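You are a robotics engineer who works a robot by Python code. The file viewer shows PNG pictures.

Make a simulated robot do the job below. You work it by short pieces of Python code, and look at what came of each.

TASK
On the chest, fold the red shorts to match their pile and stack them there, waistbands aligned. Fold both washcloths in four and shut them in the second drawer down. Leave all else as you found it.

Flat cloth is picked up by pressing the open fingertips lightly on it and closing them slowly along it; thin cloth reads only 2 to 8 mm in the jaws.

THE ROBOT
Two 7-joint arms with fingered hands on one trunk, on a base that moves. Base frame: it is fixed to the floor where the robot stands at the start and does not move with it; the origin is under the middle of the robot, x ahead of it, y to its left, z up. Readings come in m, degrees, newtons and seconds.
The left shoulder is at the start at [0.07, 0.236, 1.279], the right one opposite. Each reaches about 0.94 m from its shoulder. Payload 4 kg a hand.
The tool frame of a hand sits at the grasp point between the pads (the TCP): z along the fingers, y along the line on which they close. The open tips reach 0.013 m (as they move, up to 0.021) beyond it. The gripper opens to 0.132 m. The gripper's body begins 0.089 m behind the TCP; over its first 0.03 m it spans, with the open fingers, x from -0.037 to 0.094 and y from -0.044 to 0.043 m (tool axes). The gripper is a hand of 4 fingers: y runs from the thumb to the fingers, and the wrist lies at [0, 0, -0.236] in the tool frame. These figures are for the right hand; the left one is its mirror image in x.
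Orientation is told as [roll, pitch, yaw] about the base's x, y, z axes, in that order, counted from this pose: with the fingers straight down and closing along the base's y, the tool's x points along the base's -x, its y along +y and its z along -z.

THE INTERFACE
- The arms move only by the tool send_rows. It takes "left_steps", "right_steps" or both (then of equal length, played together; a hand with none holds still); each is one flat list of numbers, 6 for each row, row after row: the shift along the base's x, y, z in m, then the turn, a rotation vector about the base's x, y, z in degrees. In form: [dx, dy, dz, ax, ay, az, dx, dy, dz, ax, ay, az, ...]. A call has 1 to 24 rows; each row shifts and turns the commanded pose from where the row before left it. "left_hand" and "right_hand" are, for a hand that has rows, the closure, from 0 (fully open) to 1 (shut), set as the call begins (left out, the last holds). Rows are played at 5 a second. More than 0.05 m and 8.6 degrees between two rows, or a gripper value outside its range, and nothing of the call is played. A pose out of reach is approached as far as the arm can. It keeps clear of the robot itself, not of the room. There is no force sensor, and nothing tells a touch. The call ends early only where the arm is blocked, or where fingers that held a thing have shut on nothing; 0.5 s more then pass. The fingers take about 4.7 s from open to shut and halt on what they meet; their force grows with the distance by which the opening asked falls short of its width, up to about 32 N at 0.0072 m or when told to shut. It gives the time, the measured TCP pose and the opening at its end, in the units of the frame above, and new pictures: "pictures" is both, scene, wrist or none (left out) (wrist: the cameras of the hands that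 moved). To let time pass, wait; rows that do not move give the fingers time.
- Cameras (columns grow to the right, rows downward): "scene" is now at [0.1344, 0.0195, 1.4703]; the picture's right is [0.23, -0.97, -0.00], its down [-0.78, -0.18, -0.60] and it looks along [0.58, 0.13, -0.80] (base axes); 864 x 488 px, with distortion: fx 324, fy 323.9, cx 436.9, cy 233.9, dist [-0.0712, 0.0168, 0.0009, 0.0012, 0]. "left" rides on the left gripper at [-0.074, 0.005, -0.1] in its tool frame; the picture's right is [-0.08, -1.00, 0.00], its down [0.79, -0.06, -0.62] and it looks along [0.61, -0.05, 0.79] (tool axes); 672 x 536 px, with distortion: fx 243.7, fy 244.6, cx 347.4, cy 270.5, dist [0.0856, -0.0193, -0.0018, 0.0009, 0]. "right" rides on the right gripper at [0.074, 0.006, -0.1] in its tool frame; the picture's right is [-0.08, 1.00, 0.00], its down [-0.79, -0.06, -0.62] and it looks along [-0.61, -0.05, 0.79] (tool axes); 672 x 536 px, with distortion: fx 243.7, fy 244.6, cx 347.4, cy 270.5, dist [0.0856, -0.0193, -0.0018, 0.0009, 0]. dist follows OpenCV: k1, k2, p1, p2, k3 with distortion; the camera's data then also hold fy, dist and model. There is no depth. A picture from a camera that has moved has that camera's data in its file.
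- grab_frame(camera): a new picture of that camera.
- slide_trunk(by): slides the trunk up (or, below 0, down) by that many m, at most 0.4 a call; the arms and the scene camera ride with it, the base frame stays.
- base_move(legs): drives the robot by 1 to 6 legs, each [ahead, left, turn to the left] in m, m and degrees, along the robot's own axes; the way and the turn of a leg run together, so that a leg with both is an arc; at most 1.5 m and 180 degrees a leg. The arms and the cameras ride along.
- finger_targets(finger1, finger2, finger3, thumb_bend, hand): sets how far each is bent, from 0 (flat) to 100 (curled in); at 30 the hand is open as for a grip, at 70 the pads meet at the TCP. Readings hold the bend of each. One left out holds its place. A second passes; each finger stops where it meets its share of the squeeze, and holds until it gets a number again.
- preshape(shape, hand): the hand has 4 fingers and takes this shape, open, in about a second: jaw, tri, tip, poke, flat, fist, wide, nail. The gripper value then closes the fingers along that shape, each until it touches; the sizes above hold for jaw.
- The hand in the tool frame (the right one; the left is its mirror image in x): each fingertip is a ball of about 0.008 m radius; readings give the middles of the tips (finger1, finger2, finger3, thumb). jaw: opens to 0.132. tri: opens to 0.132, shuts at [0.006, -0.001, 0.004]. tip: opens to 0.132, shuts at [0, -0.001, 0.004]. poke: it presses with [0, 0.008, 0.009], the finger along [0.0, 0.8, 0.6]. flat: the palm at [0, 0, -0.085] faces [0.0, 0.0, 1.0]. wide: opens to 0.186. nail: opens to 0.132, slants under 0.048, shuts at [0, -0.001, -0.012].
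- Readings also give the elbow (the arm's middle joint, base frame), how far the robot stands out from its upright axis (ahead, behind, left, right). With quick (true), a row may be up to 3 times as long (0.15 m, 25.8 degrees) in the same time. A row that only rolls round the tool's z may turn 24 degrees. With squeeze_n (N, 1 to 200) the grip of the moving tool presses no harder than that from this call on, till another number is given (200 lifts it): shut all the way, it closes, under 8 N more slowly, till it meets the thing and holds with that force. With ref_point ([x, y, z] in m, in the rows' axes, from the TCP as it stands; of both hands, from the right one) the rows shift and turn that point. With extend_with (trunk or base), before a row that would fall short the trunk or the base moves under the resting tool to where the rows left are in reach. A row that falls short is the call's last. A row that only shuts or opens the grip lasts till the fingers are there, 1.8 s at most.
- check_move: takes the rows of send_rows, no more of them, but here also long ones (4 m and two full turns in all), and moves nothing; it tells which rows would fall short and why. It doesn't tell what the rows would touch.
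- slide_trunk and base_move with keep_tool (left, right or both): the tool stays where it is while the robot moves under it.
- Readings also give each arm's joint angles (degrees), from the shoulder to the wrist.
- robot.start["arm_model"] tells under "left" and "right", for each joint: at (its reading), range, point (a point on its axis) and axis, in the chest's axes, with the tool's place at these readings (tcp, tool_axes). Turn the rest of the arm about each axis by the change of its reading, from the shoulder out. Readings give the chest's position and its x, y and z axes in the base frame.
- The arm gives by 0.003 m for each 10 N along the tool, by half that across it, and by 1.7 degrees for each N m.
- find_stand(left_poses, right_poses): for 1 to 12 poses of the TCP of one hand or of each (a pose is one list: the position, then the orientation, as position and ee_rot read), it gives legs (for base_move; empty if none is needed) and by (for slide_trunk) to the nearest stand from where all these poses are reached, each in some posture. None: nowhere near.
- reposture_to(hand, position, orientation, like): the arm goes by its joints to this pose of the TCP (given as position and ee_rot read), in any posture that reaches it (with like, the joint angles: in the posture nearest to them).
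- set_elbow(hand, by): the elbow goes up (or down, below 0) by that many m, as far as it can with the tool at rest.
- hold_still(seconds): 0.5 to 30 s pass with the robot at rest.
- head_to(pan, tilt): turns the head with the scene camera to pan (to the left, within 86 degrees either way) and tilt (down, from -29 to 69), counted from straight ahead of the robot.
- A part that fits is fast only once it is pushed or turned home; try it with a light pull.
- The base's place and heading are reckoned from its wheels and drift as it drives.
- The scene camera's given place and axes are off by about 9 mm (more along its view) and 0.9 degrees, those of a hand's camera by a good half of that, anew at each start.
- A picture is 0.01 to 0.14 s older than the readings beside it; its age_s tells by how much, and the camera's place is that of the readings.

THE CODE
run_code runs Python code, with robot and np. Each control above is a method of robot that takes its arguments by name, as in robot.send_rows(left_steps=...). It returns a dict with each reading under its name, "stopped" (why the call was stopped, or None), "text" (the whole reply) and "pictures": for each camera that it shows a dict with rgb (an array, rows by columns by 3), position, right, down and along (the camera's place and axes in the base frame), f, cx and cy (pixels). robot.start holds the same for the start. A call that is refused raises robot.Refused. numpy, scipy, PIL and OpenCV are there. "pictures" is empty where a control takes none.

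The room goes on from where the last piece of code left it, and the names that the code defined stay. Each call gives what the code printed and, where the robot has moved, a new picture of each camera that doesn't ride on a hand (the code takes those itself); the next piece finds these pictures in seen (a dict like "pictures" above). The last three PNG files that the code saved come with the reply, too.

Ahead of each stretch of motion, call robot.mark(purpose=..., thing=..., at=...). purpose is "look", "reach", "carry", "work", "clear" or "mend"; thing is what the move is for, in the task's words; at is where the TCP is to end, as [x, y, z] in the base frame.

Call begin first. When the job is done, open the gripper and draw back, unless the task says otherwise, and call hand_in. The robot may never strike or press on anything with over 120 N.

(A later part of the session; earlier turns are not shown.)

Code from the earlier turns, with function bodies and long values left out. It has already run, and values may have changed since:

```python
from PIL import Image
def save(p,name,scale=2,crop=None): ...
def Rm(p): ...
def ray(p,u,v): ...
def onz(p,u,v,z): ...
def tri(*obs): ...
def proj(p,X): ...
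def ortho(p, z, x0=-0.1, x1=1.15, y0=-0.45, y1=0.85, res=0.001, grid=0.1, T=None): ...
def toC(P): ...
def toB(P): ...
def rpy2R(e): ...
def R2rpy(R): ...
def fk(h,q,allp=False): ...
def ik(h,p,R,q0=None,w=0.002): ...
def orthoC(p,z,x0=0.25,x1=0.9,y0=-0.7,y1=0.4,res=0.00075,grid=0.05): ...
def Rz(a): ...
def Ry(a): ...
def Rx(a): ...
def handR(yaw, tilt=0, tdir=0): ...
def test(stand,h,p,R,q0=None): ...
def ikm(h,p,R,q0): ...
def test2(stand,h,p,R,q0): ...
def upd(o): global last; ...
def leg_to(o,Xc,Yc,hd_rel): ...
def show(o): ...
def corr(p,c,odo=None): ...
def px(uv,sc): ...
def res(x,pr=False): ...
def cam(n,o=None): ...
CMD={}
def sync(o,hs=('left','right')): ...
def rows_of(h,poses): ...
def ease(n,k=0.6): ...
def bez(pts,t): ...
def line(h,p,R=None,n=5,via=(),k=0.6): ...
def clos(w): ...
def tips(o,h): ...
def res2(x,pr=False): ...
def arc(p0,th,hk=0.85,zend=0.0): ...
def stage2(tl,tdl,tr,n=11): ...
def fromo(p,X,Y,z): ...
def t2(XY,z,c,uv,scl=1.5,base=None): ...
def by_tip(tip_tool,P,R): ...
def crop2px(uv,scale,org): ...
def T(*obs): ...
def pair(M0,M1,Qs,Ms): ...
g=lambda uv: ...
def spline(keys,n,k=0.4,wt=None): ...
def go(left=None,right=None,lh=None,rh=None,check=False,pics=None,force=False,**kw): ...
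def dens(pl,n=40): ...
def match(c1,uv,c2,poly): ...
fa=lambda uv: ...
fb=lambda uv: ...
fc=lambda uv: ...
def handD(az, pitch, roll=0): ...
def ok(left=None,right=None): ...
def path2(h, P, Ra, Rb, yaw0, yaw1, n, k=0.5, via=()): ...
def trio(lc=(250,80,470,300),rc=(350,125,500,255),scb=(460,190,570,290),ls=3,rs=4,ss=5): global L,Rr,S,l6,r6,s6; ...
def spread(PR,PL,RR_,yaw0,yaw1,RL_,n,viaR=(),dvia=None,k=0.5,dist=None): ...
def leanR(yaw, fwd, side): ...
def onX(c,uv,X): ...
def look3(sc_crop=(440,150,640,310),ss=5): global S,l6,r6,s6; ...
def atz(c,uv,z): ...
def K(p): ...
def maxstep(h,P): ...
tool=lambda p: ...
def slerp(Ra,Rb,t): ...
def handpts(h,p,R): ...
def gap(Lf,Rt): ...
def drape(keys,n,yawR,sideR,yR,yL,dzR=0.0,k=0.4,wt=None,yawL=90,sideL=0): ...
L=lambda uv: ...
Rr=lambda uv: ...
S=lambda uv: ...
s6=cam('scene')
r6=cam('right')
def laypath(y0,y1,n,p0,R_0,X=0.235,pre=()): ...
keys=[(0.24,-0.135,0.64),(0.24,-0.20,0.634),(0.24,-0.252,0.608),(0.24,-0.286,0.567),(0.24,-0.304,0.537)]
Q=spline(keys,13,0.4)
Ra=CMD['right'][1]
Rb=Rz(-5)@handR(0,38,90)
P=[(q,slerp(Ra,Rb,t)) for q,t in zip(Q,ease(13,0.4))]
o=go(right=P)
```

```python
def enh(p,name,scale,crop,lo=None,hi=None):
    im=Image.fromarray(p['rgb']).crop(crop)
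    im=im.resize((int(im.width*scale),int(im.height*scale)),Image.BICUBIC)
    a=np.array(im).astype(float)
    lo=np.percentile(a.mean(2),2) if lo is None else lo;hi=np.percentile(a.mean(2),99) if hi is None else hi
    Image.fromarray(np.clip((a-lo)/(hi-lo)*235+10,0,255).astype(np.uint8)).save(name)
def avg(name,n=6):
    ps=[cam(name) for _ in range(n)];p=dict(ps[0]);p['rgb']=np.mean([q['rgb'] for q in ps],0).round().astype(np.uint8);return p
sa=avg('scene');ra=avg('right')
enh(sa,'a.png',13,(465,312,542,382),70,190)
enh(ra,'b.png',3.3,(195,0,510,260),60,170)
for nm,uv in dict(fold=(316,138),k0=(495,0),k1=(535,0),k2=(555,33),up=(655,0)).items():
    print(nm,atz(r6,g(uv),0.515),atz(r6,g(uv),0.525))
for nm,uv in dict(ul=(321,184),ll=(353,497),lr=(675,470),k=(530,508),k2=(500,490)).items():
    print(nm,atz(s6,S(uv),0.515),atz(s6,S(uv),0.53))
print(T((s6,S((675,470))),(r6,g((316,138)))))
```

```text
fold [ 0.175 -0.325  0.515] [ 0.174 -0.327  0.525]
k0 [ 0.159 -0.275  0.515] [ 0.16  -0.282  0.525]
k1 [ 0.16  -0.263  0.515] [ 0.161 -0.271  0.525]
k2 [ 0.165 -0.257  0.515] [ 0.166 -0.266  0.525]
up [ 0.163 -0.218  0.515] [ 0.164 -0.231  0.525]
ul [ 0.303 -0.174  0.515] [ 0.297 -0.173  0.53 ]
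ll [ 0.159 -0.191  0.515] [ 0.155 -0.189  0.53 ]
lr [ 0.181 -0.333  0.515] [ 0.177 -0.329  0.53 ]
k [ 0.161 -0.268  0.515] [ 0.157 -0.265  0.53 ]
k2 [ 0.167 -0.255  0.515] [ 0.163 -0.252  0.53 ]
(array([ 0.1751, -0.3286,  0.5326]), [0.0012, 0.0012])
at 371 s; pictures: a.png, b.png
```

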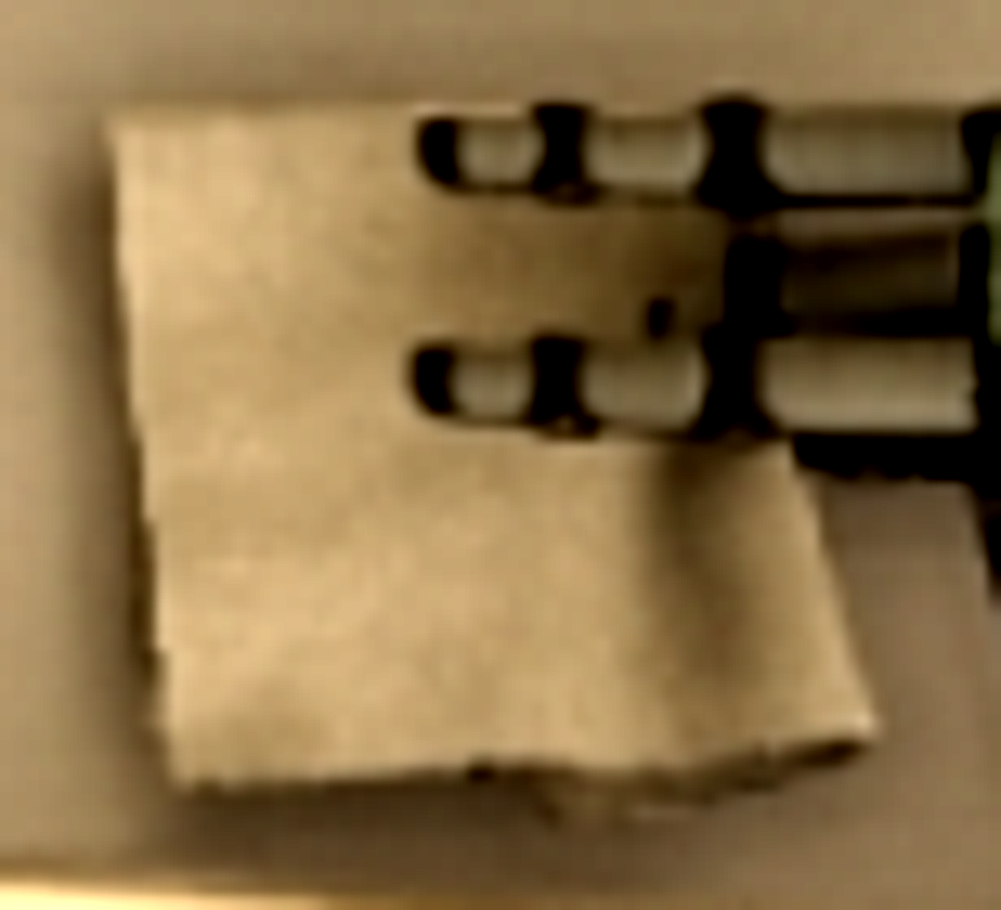

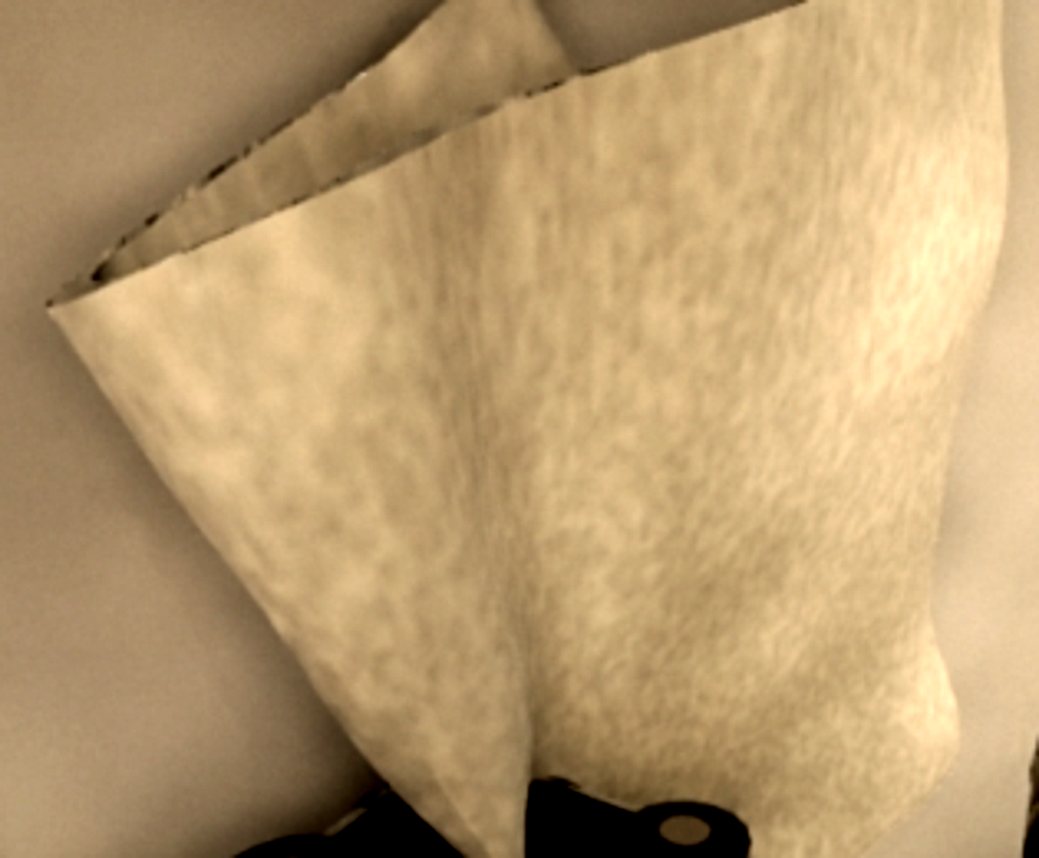

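```python
keys=[(0.24,-0.304,0.537),(0.24,-0.272,0.60),(0.24,-0.21,0.668),(0.24,-0.11,0.702),(0.24,0.03,0.70)]
n=16
Q=spline(keys,n,0.4)
Ra=CMD['right'][1];Rb=Rz(-3)@handR(0,4,90)
tt=np.clip(ease(n,0.4)*1.35,0,1);tt=np.sin(tt*np.pi/2)
P=[(q,slerp(Ra,Rb,t)) for q,t in zip(Q,tt)]
print(maxstep('right',P),ok(right=P))
robot.mark(purpose='mend',thing='white washcloth',at=list(toB(np.array(keys[-1]))))
o=go(right=P);show(o)
look3((340,260,480,390),7)
```

```text
[0.033 4.26 ] every row is in reach
right at [0.24   0.0297 0.7002] err mm [ 0.  -0.3  0.2] deg [ 0.  -0.  -0.1] w 0.0078 bend [19.0, 70.0, 16.0, 67.0] t 374.9
left C [0.0795 0.0751 0.5715] rpyC [  -0.1   78.1 -179.9] w 0.0237 bend [19.0, 66.0, 16.0, 62.0] q [-23.7, 18.7, -60.9, 68.6, 70.8, 19.1, -50.2]
right C [0.24   0.0297 0.7002] rpyC [ 4.   0.  -3.1] w 0.0078 bend [19.0, 70.0, 16.0, 67.0] q [78.1, -9.4, -110.2, 73.2, -65.2, -6.0, 86.0]
t 374.9 base C [-0.2054 -0.0993] -0.4 chest z 1.1973
at 376 s; pictures: scene, l6.png, r6.png, s6.png
```

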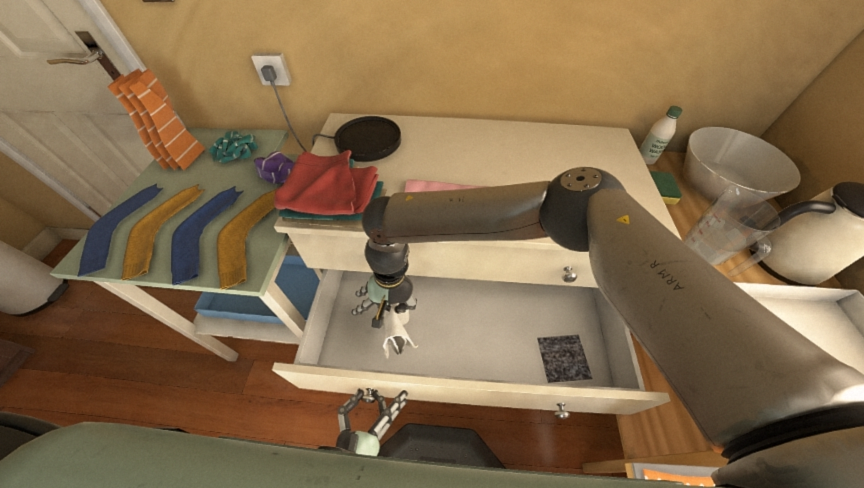

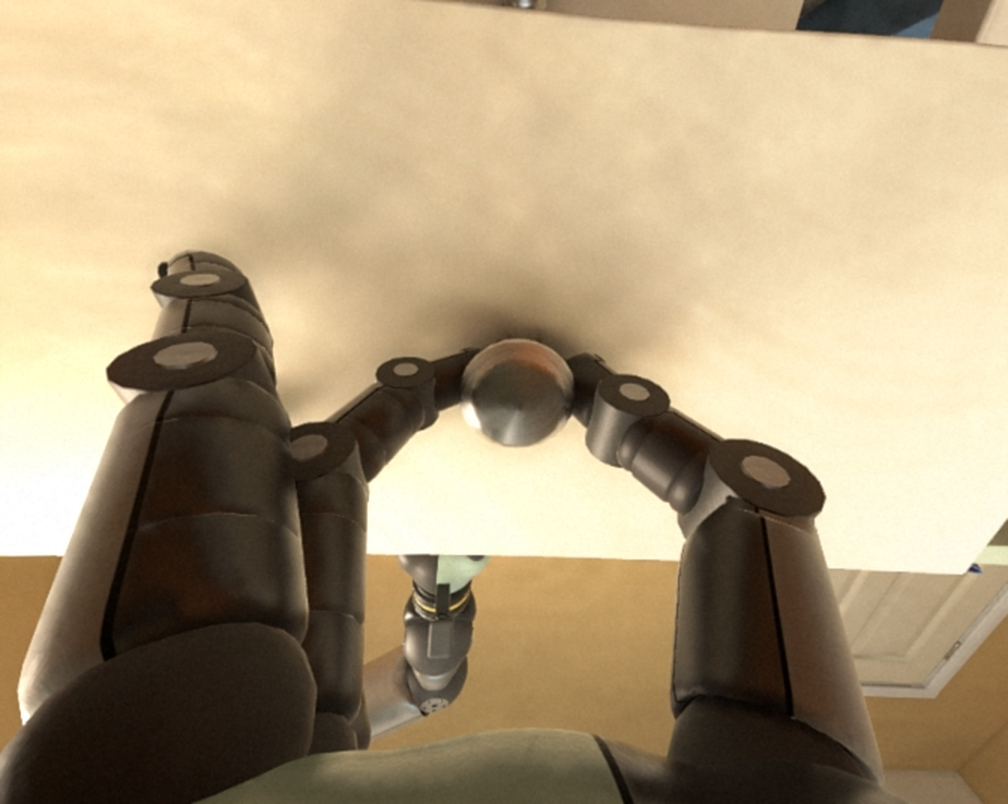

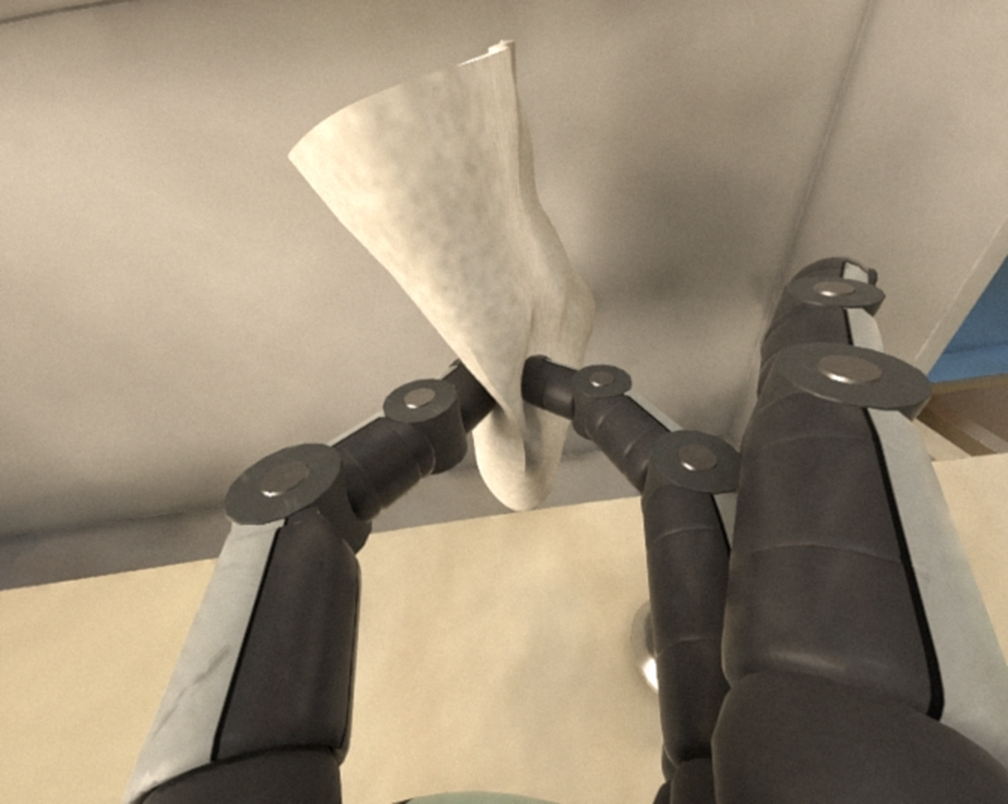

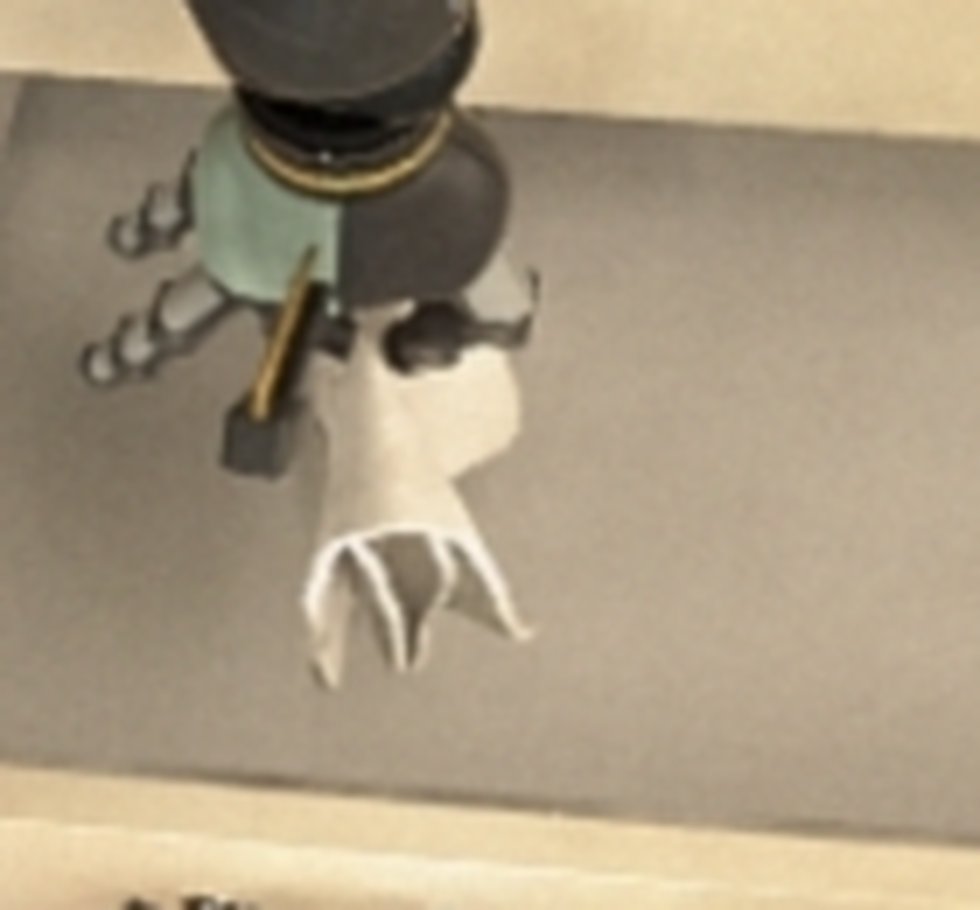

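```python
sa=avg('scene');ra=avg('right')
enh(sa,'a.png',15,(368,298,432,366),70,235)
enh(ra,'b.png',2.8,(160,10,440,350),90,240)
print(T((s6,S((458,535))),(r6,g((290,155)))))
print(T((s6,S((308,605))),(r6,g((510,45)))))
for nm,uv in dict(ol=(333,686),il=(400,668),ir=(415,668),orr=(528,637),bulge=(520,420),notch=(452,478)).items():
    print(nm,[tuple(atz(s6,S(uv),z)) for z in (0.54,0.56,0.6,0.65)])
```

```text
(array([ 0.1773, -0.0074,  0.6949]), [0.0003, 0.0003])
(array([0.1632, 0.0438, 0.6562]), [0.0003, 0.0003])
ol [(np.float64(0.171), np.float64(0.051), np.float64(0.54)), (np.float64(0.165), np.float64(0.047), np.float64(0.56)), (np.float64(0.154), np.float64(0.04), np.float64(0.6)), (np.float64(0.14), np.float64(0.032), np.float64(0.65))]
il [(np.float64(0.18), np.float64(0.027), np.float64(0.54)), (np.float64(0.174), np.float64(0.024), np.float64(0.56)), (np.float64(0.162), np.float64(0.018), np.float64(0.6)), (np.float64(0.147), np.float64(0.011), np.float64(0.65))]
ir [(np.float64(0.18), np.float64(0.021), np.float64(0.54)), (np.float64(0.174), np.float64(0.018), np.float64(0.56)), (np.float64(0.163), np.float64(0.013), np.float64(0.6)), (np.float64(0.148), np.float64(0.006), np.float64(0.65))]
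orr [(np.float64(0.195), np.float64(-0.02), np.float64(0.54)), (np.float64(0.189), np.float64(-0.021), np.float64(0.56)), (np.float64(0.177), np.float64(-0.025), np.float64(0.6)), (np.float64(0.161), np.float64(-0.03), np.float64(0.65))]
bulge [(np.float64(0.281), np.float64(-0.006), np.float64(0.54)), (np.float64(0.273), np.float64(-0.008), np.float64(0.56)), (np.float64(0.257), np.float64(-0.012), np.float64(0.6)), (np.float64(0.236), np.float64(-0.018), np.float64(0.65))]
notch [(np.float64(0.255), np.float64(0.018), np.float64(0.54)), (np.float64(0.247), np.float64(0.015), np.float64(0.56)), (np.float64(0.232), np.float64(0.01), np.float64(0.6)), (np.float64(0.213), np.float64(0.003), np.float64(0.65))]
at 377 s; pictures: a.png, b.png
```

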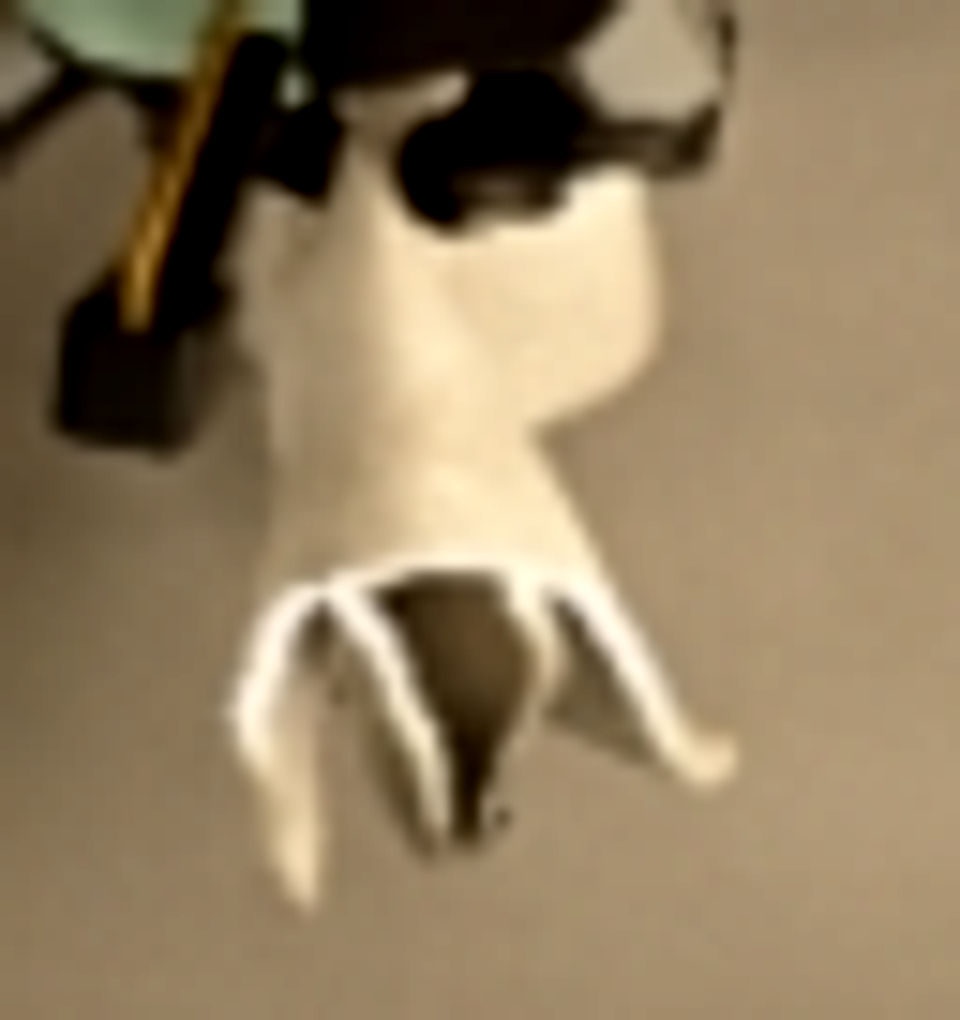

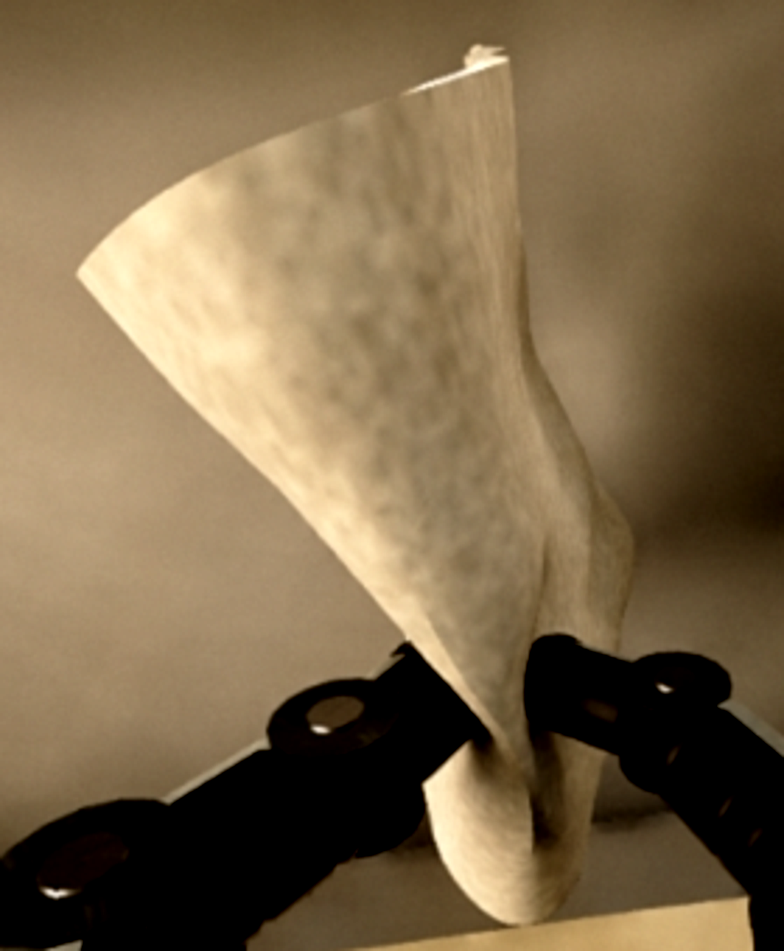

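```python
keys=[(0.24,0.03,0.70,4,-3),(0.24,0.012,0.667,4,-5),(0.24,-0.045,0.650,7,-8),(0.24,-0.11,0.639,15,-10),(0.24,-0.18,0.622,27,-11)]
n=13
Q=spline(keys,n,0.4)
P=[(q[:3],Rz(q[4])@handR(0,q[3],90)) for q in Q]
print(maxstep('right',P),ok(right=P))
robot.mark(purpose='carry',thing='white washcloth',at=list(toB(np.array([0.24,-0.305,0.537]))))
o=go(right=P);show(o)
look3((400,280,540,400),7)
sa=avg('scene');enh(sa,'s6.png',12,(425,305,505,380),70,215)
```

```text
[0.023 3.045] every row is in reach
right at [ 0.2394 -0.1804  0.6217] err mm [-0.6 -0.4 -0.3] deg [-0.   0.3  0.2] w 0.0078 bend [19.0, 69.0, 16.0, 67.0] t 380.4
left C [0.0791 0.0751 0.5715] rpyC [ -0.5  78.1 179.7] w 0.0237 bend [19.0, 66.0, 16.0, 62.0] q [-23.7, 18.7, -60.9, 68.4, 70.8, 19.2, -50.0]
right C [ 0.2394 -0.1804  0.6217] rpyC [ 26.9   0.3 -10.8] w 0.0078 bend [19.0, 69.0, 16.0, 67.0] q [69.2, 37.2, -119.0, 97.1, -25.0, -8.9, 60.6]
t 380.4 base C [-0.2053 -0.0992] -0.4 chest z 1.1977
at 381 s; pictures: scene, l6.png, r6.png, s6.png
```

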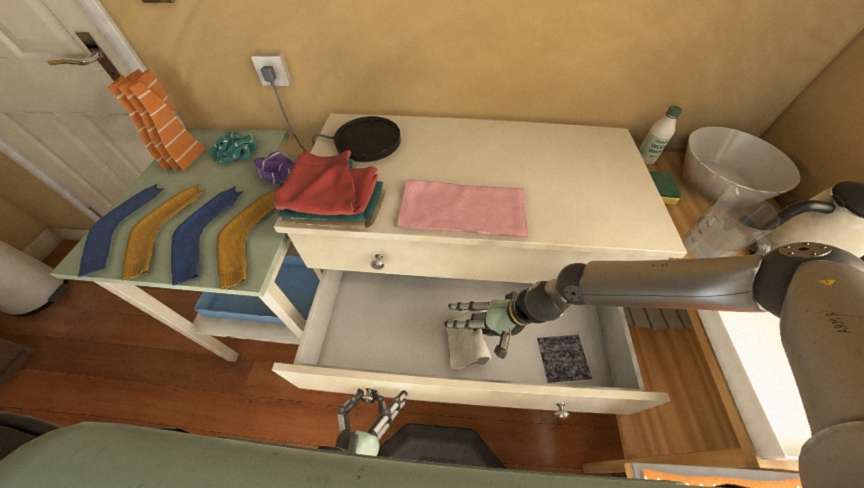

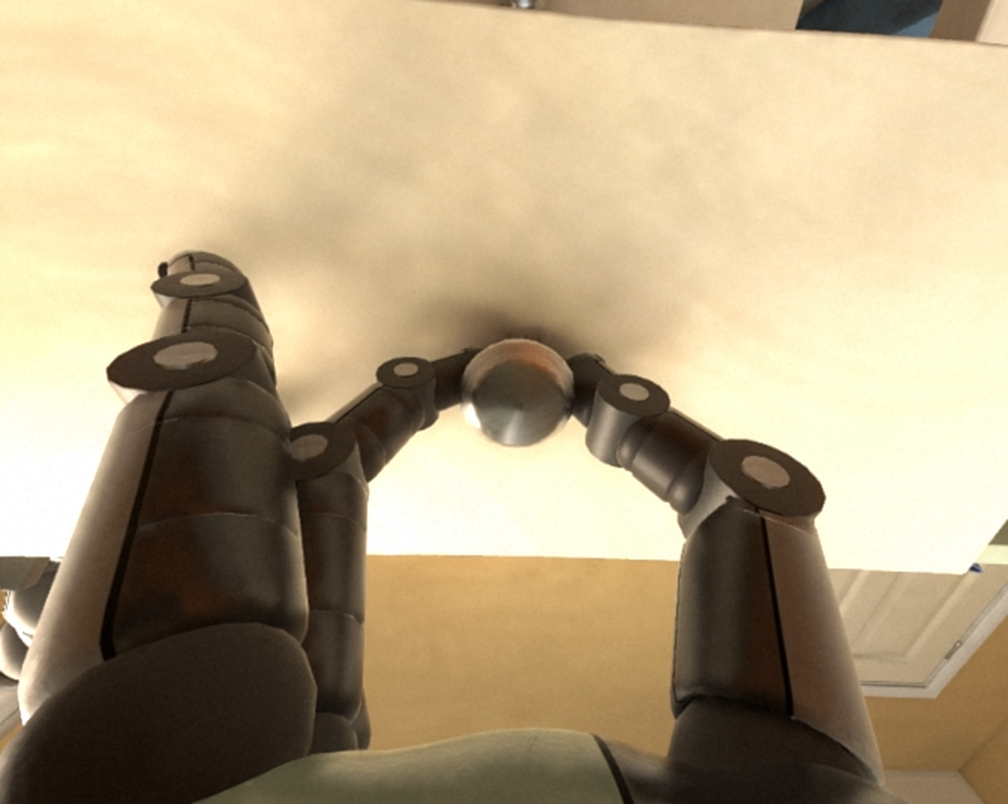

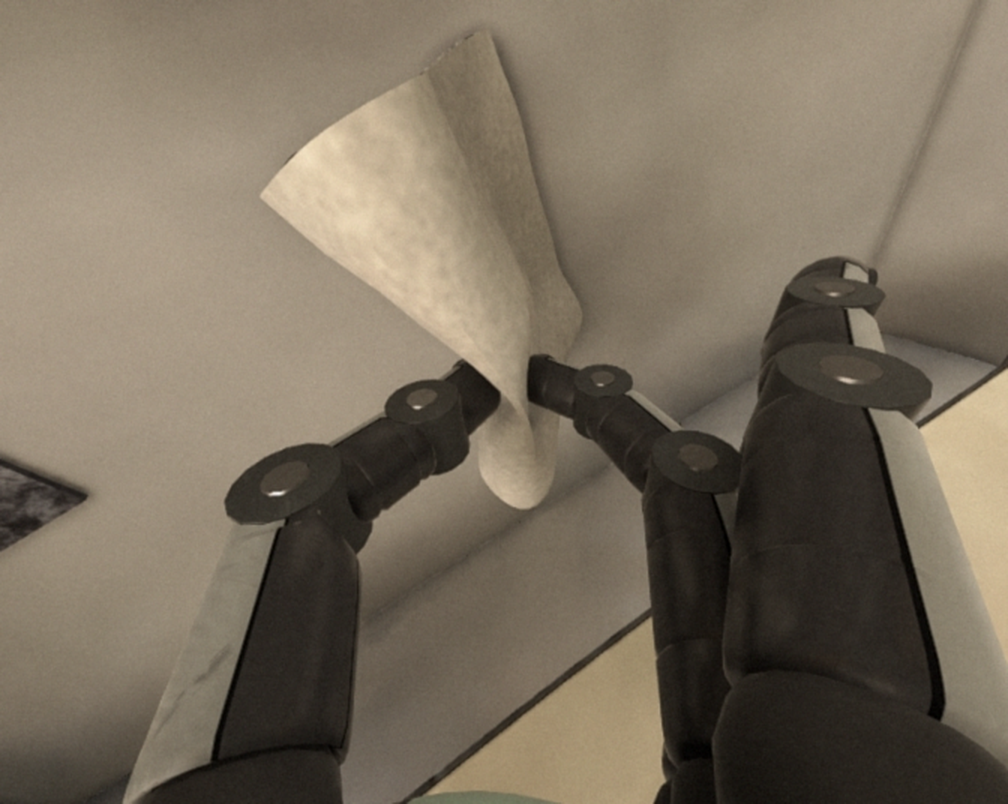

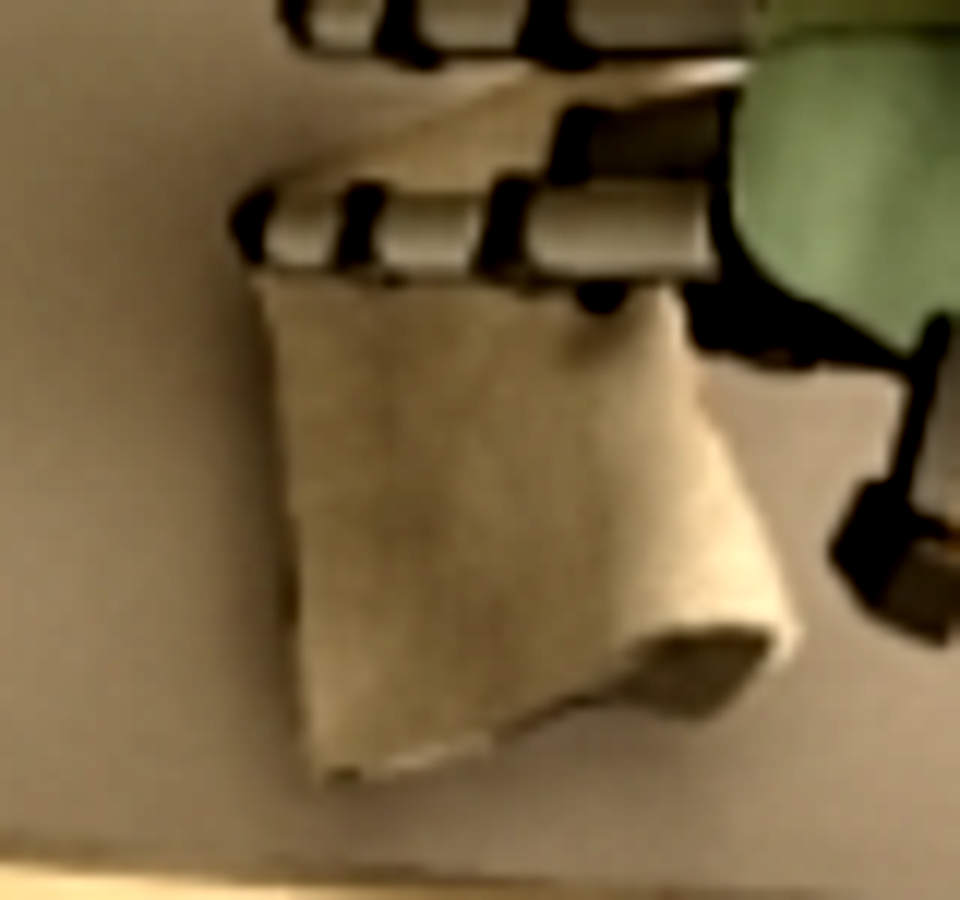

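```python
SS=lambda uv:crop2px(uv,12,(425,305))
for uv in [(790,640),(700,715),(600,690),(325,780),(255,280)]: print(uv,atz(sa,SS(uv),0.513))
print(T((sa,SS((795,635))),(r6,g((260,195)))))
keys=[(0.24,-0.18,0.622,27,-11),(0.24,-0.235,0.60,34,-11),(0.24,-0.28,0.567,38,-11),(0.24,-0.305,0.538,38,-11)]
n=10
Q=spline(keys,n,0.4)
P=[(q[:3],Rz(q[4])@handR(0,q[3],90)) for q in Q]
print(maxstep('right',P),ok(right=P))
o=go(right=P);show(o)
look3((420,290,580,410),6)
sa=avg('scene');enh(sa,'s6.png',13,(465,312,542,382),70,190)
```

```text
(790, 640) [ 0.201 -0.223  0.513]
(700, 715) [ 0.183 -0.203  0.513]
(600, 690) [ 0.187 -0.18   0.513]
(325, 780) [ 0.162 -0.12   0.513]
(255, 280) [ 0.276 -0.097  0.513]
(array([ 0.1783, -0.2139,  0.5892]), [0.0008, 0.0008])
[0.019 1.87 ] every row is in reach
right at [ 0.2399 -0.3058  0.5382] err mm [-0.1 -0.8  0.2] deg [ 0.2 -0.   0.2] w 0.0078 bend [19.0, 69.0, 16.0, 67.0] t 383.0
left C [0.079  0.0751 0.5715] rpyC [ -0.6  78.1 179.6] w 0.0237 bend [19.0, 66.0, 16.0, 62.0] q [-23.7, 18.9, -61.0, 68.9, 70.8, 19.0, -50.3]
right C [ 0.2399 -0.3058  0.5382] rpyC [ 38.2   0.  -10.8] w 0.0078 bend [19.0, 69.0, 16.0, 67.0] q [56.0, 45.3, -120.9, 75.7, -5.4, 17.5, 43.3]
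t 383.0 base C [-0.2054 -0.0993] -0.4 chest z 1.1963
at 383 s; pictures: scene, l6.png, r6.png, s6.png
```

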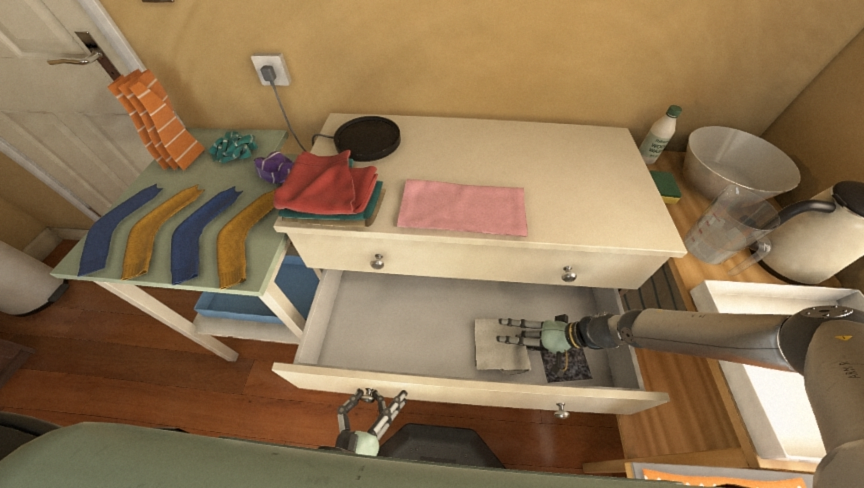

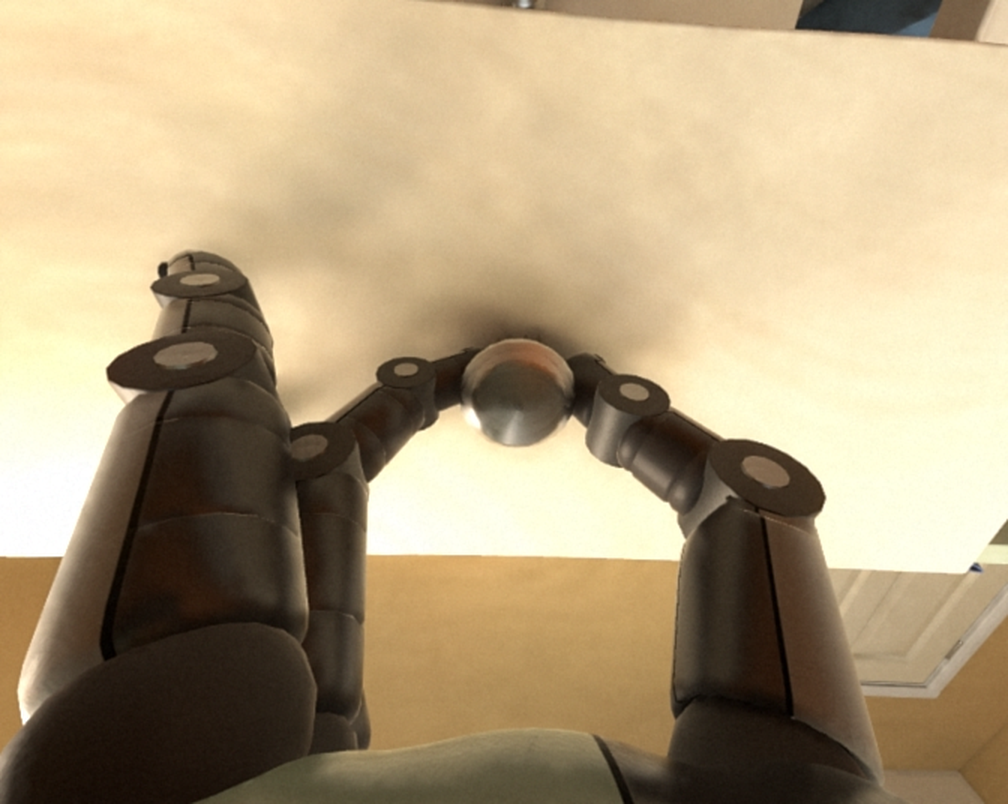

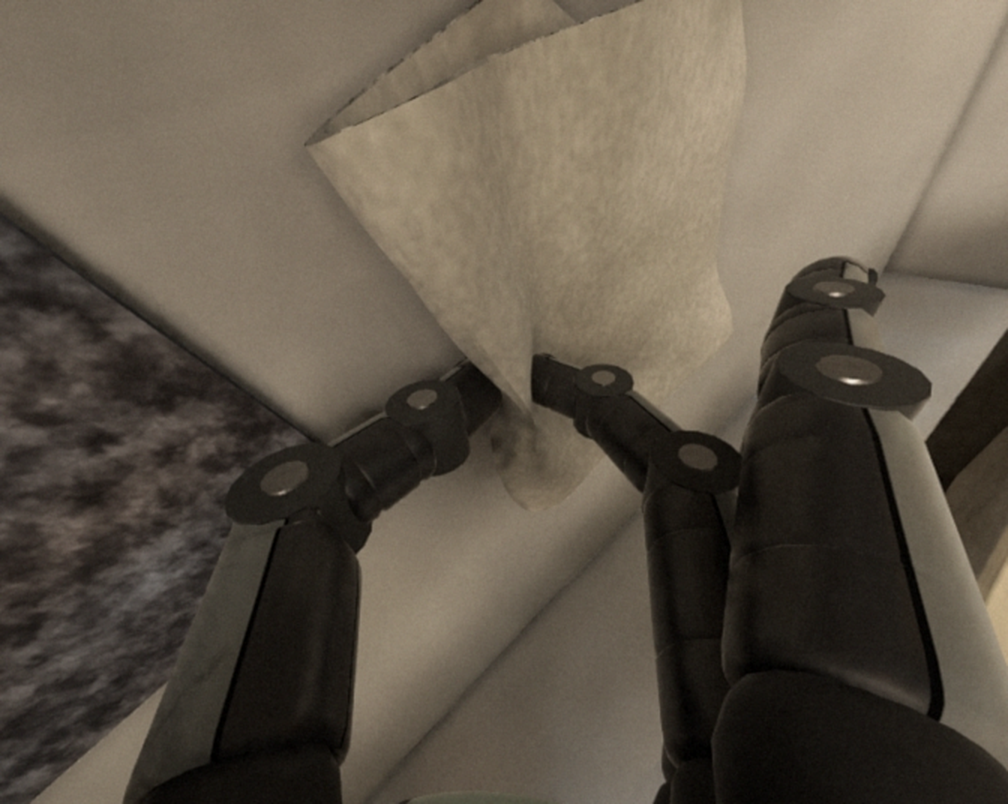

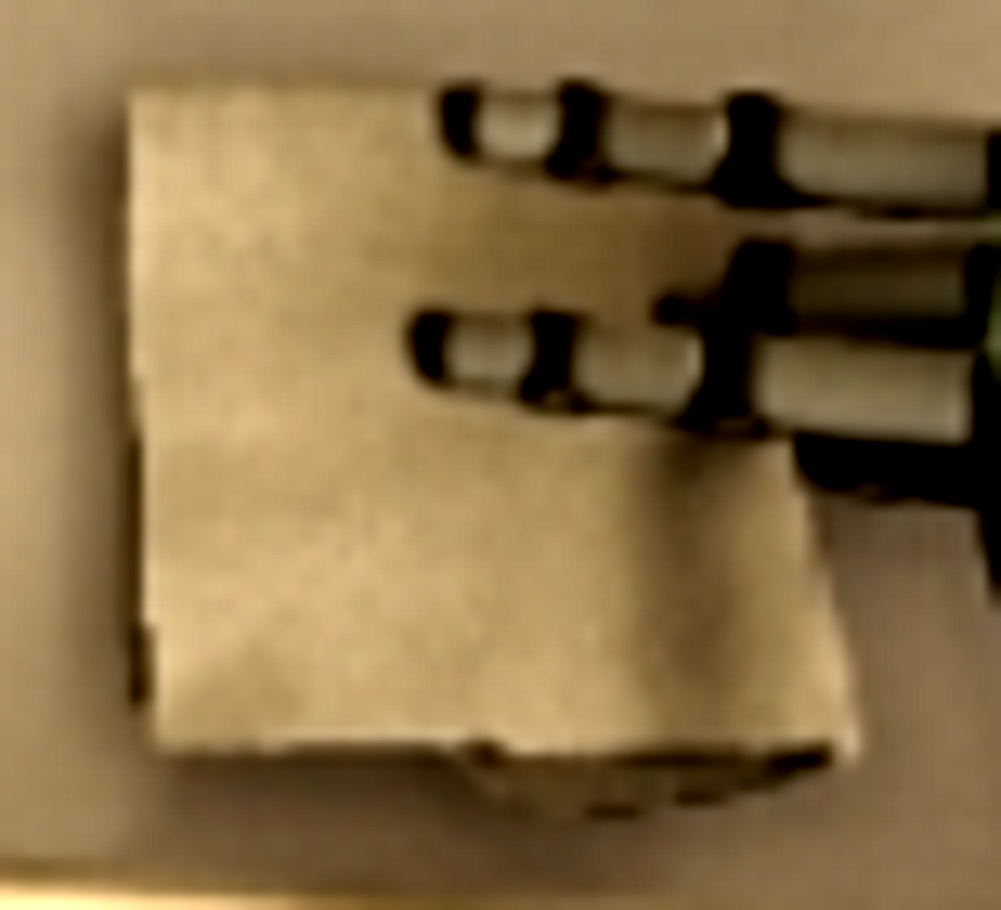

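```python
ra=avg('right',8);sa=avg('scene',10)
enh(ra,'b.png',2.6,(190,0,520,360),50,150)
enh(sa,'a.png',13,(465,312,542,382),110,175)
SS=lambda uv:crop2px(uv,13,(465,312))
def edge_profile(rpts,A,B):
    # plane through scene camera and two picture points
    c=toC(sa['position']);a=atz(sa,A,0.5);b=atz(sa,B,0.5)
    a=toC(onz(sa,*A,0.5));b=toC(onz(sa,*B,0.5));nrm=np.cross(a-c,b-c)
    o=toC(ra['position'])
    for uv in rpts:
        d=toC(onz(ra,*g(uv),0.4))-o;t=nrm@(c-o)/(nrm@d);print(uv,(o+t*d).round(4))
edge_profile([(742,0),(746,60),(742,110),(732,160),(720,210),(716,250),(722,290),(732,325)],SS((130,90)),SS((158,750)))
print()
edge_profile([(306,146),(350,127),(420,95),(490,57),(560,32),(640,0)],SS((160,748)),SS((858,752)))
print()
for uv in [(340,112),(400,62),(450,25),(480,0),(552,0),(578,20)]: print(uv,atz(ra,g(uv),0.513),atz(ra,g(uv),0.519))
```

```text
(742, 0) [ 0.1784 -0.1841  0.5265]
(746, 60) [ 0.1923 -0.1829  0.5301]
(742, 110) [ 0.2053 -0.1821  0.5311]
(732, 160) [ 0.2203 -0.1814  0.5302]
(720, 210) [ 0.2383 -0.1806  0.5282]
(716, 250) [ 0.2556 -0.1796  0.5287]
(722, 290) [ 0.2751 -0.178   0.5338]
(732, 325) [ 0.2938 -0.1761  0.5409]

(306, 146) [ 0.1721 -0.3257  0.5337]
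(350, 127) [ 0.1717 -0.317   0.5329]
(420, 95) [ 0.171  -0.3011  0.5316]
(490, 57) [ 0.1694 -0.2846  0.5335]
(560, 32) [ 0.1701 -0.2561  0.5235]
(640, 0) [ 0.1708 -0.2095  0.5092]

(340, 112) [ 0.17  -0.311  0.513] [ 0.17  -0.313  0.519]
(400, 62) [ 0.166 -0.294  0.513] [ 0.166 -0.297  0.519]
(450, 25) [ 0.163 -0.279  0.513] [ 0.163 -0.283  0.519]
(480, 0) [ 0.161 -0.27   0.513] [ 0.161 -0.274  0.519]
(552, 0) [ 0.165 -0.248  0.513] [ 0.165 -0.253  0.519]
(578, 20) [ 0.17  -0.239  0.513] [ 0.169 -0.245  0.519]
at 383 s; pictures: b.png, a.png
```

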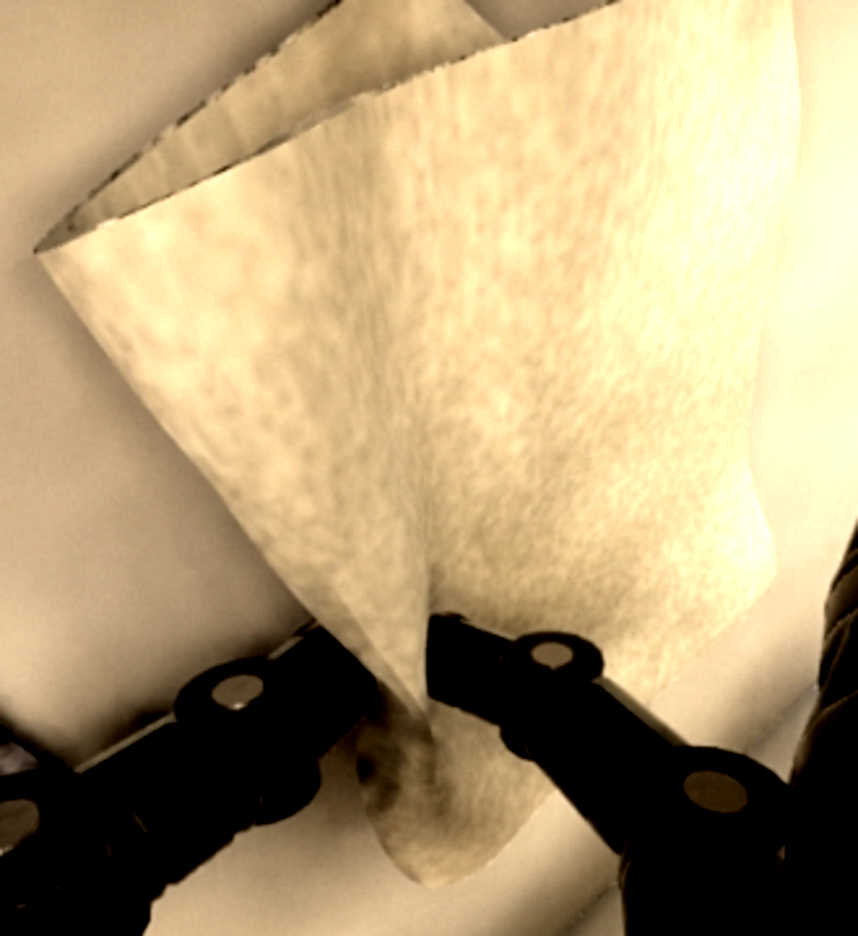

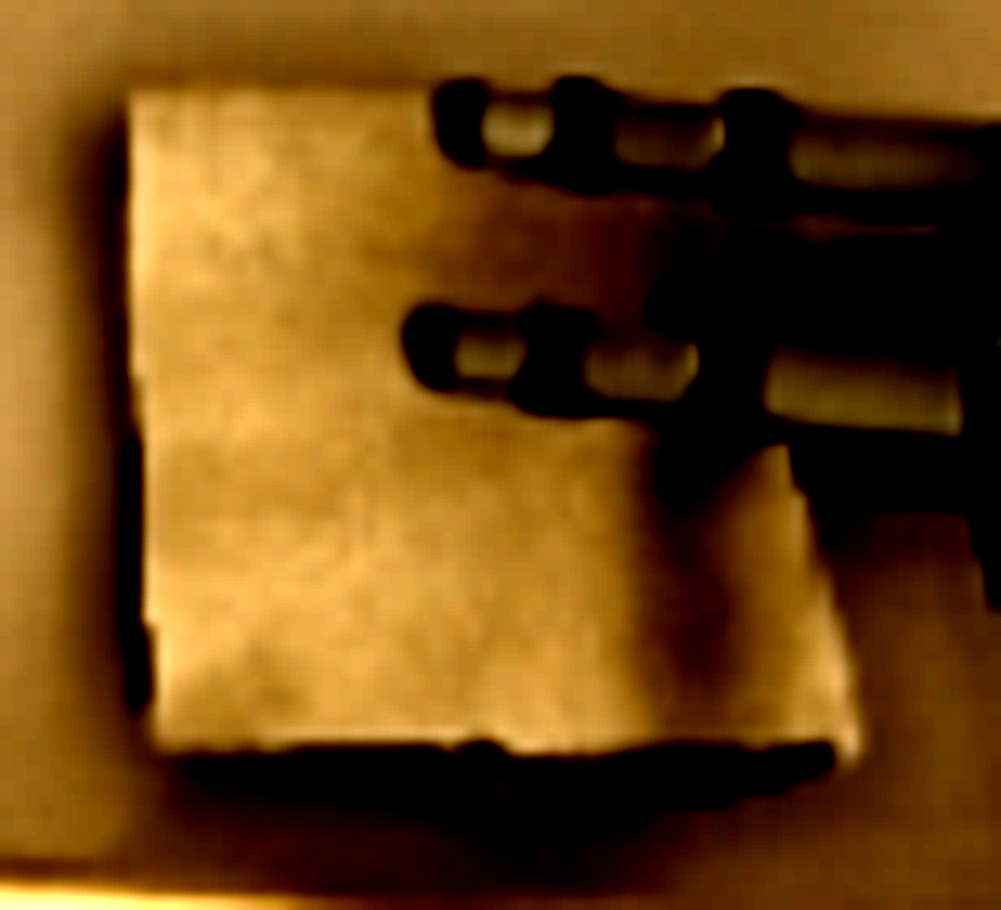

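```python
p0,R=CMD['right']
robot.mark(purpose='clear',thing='white washcloth',at=list(toB(np.array([0.235,-0.30,0.68]))))
P=[(p0+np.array(d),R) for d in [(0,0,0.0005),(0,-0.001,0.002),(0,-0.002,0.004),(0,-0.003,0.006),(0,-0.005,0.009),(-0.001,-0.009,0.013),(-0.002,-0.016,0.021)]]
keys=[tuple(P[-1][0]),(0.236,-0.332,0.585),(0.235,-0.325,0.635),(0.235,-0.30,0.68)]
Q=spline(keys,6,0.3);Rb=Rz(-6)@handR(0,26,90)
P+=[(q,slerp(R,Rb,t)) for q,t in zip(Q,np.linspace(0,1,7)[1:])]
print(maxstep('right',P),ok(right=P))
o=go(right=P,rh=clos(0.05));show(o)
look3((420,290,580,410),6)
sa=avg('scene');enh(sa,'s6.png',12,(462,308,545,385),60,190)
```

```text
[0.025 2.166] every row is in reach
right at [ 0.2352 -0.3016  0.6796] err mm [ 0.2 -1.6 -0.4] deg [0.  0.2 0. ] w 0.0506 bend [2.0, 55.0, 2.0, 55.0] t 386.7
left C [0.0789 0.0751 0.5715] rpyC [ -0.6  78.1 179.7] w 0.0237 bend [19.0, 66.0, 16.0, 62.0] q [-23.7, 18.9, -61.0, 68.8, 70.8, 19.0, -50.2]
right C [ 0.2352 -0.3016  0.6796] rpyC [26.   0.2 -6. ] w 0.0506 bend [2.0, 55.0, 2.0, 55.0] q [78.6, 55.3, -120.5, 104.8, -32.3, 1.1, 49.0]
t 386.7 base C [-0.2053 -0.0992] -0.4 chest z 1.1964
at 387 s; pictures: scene, l6.png, r6.png, s6.png
```

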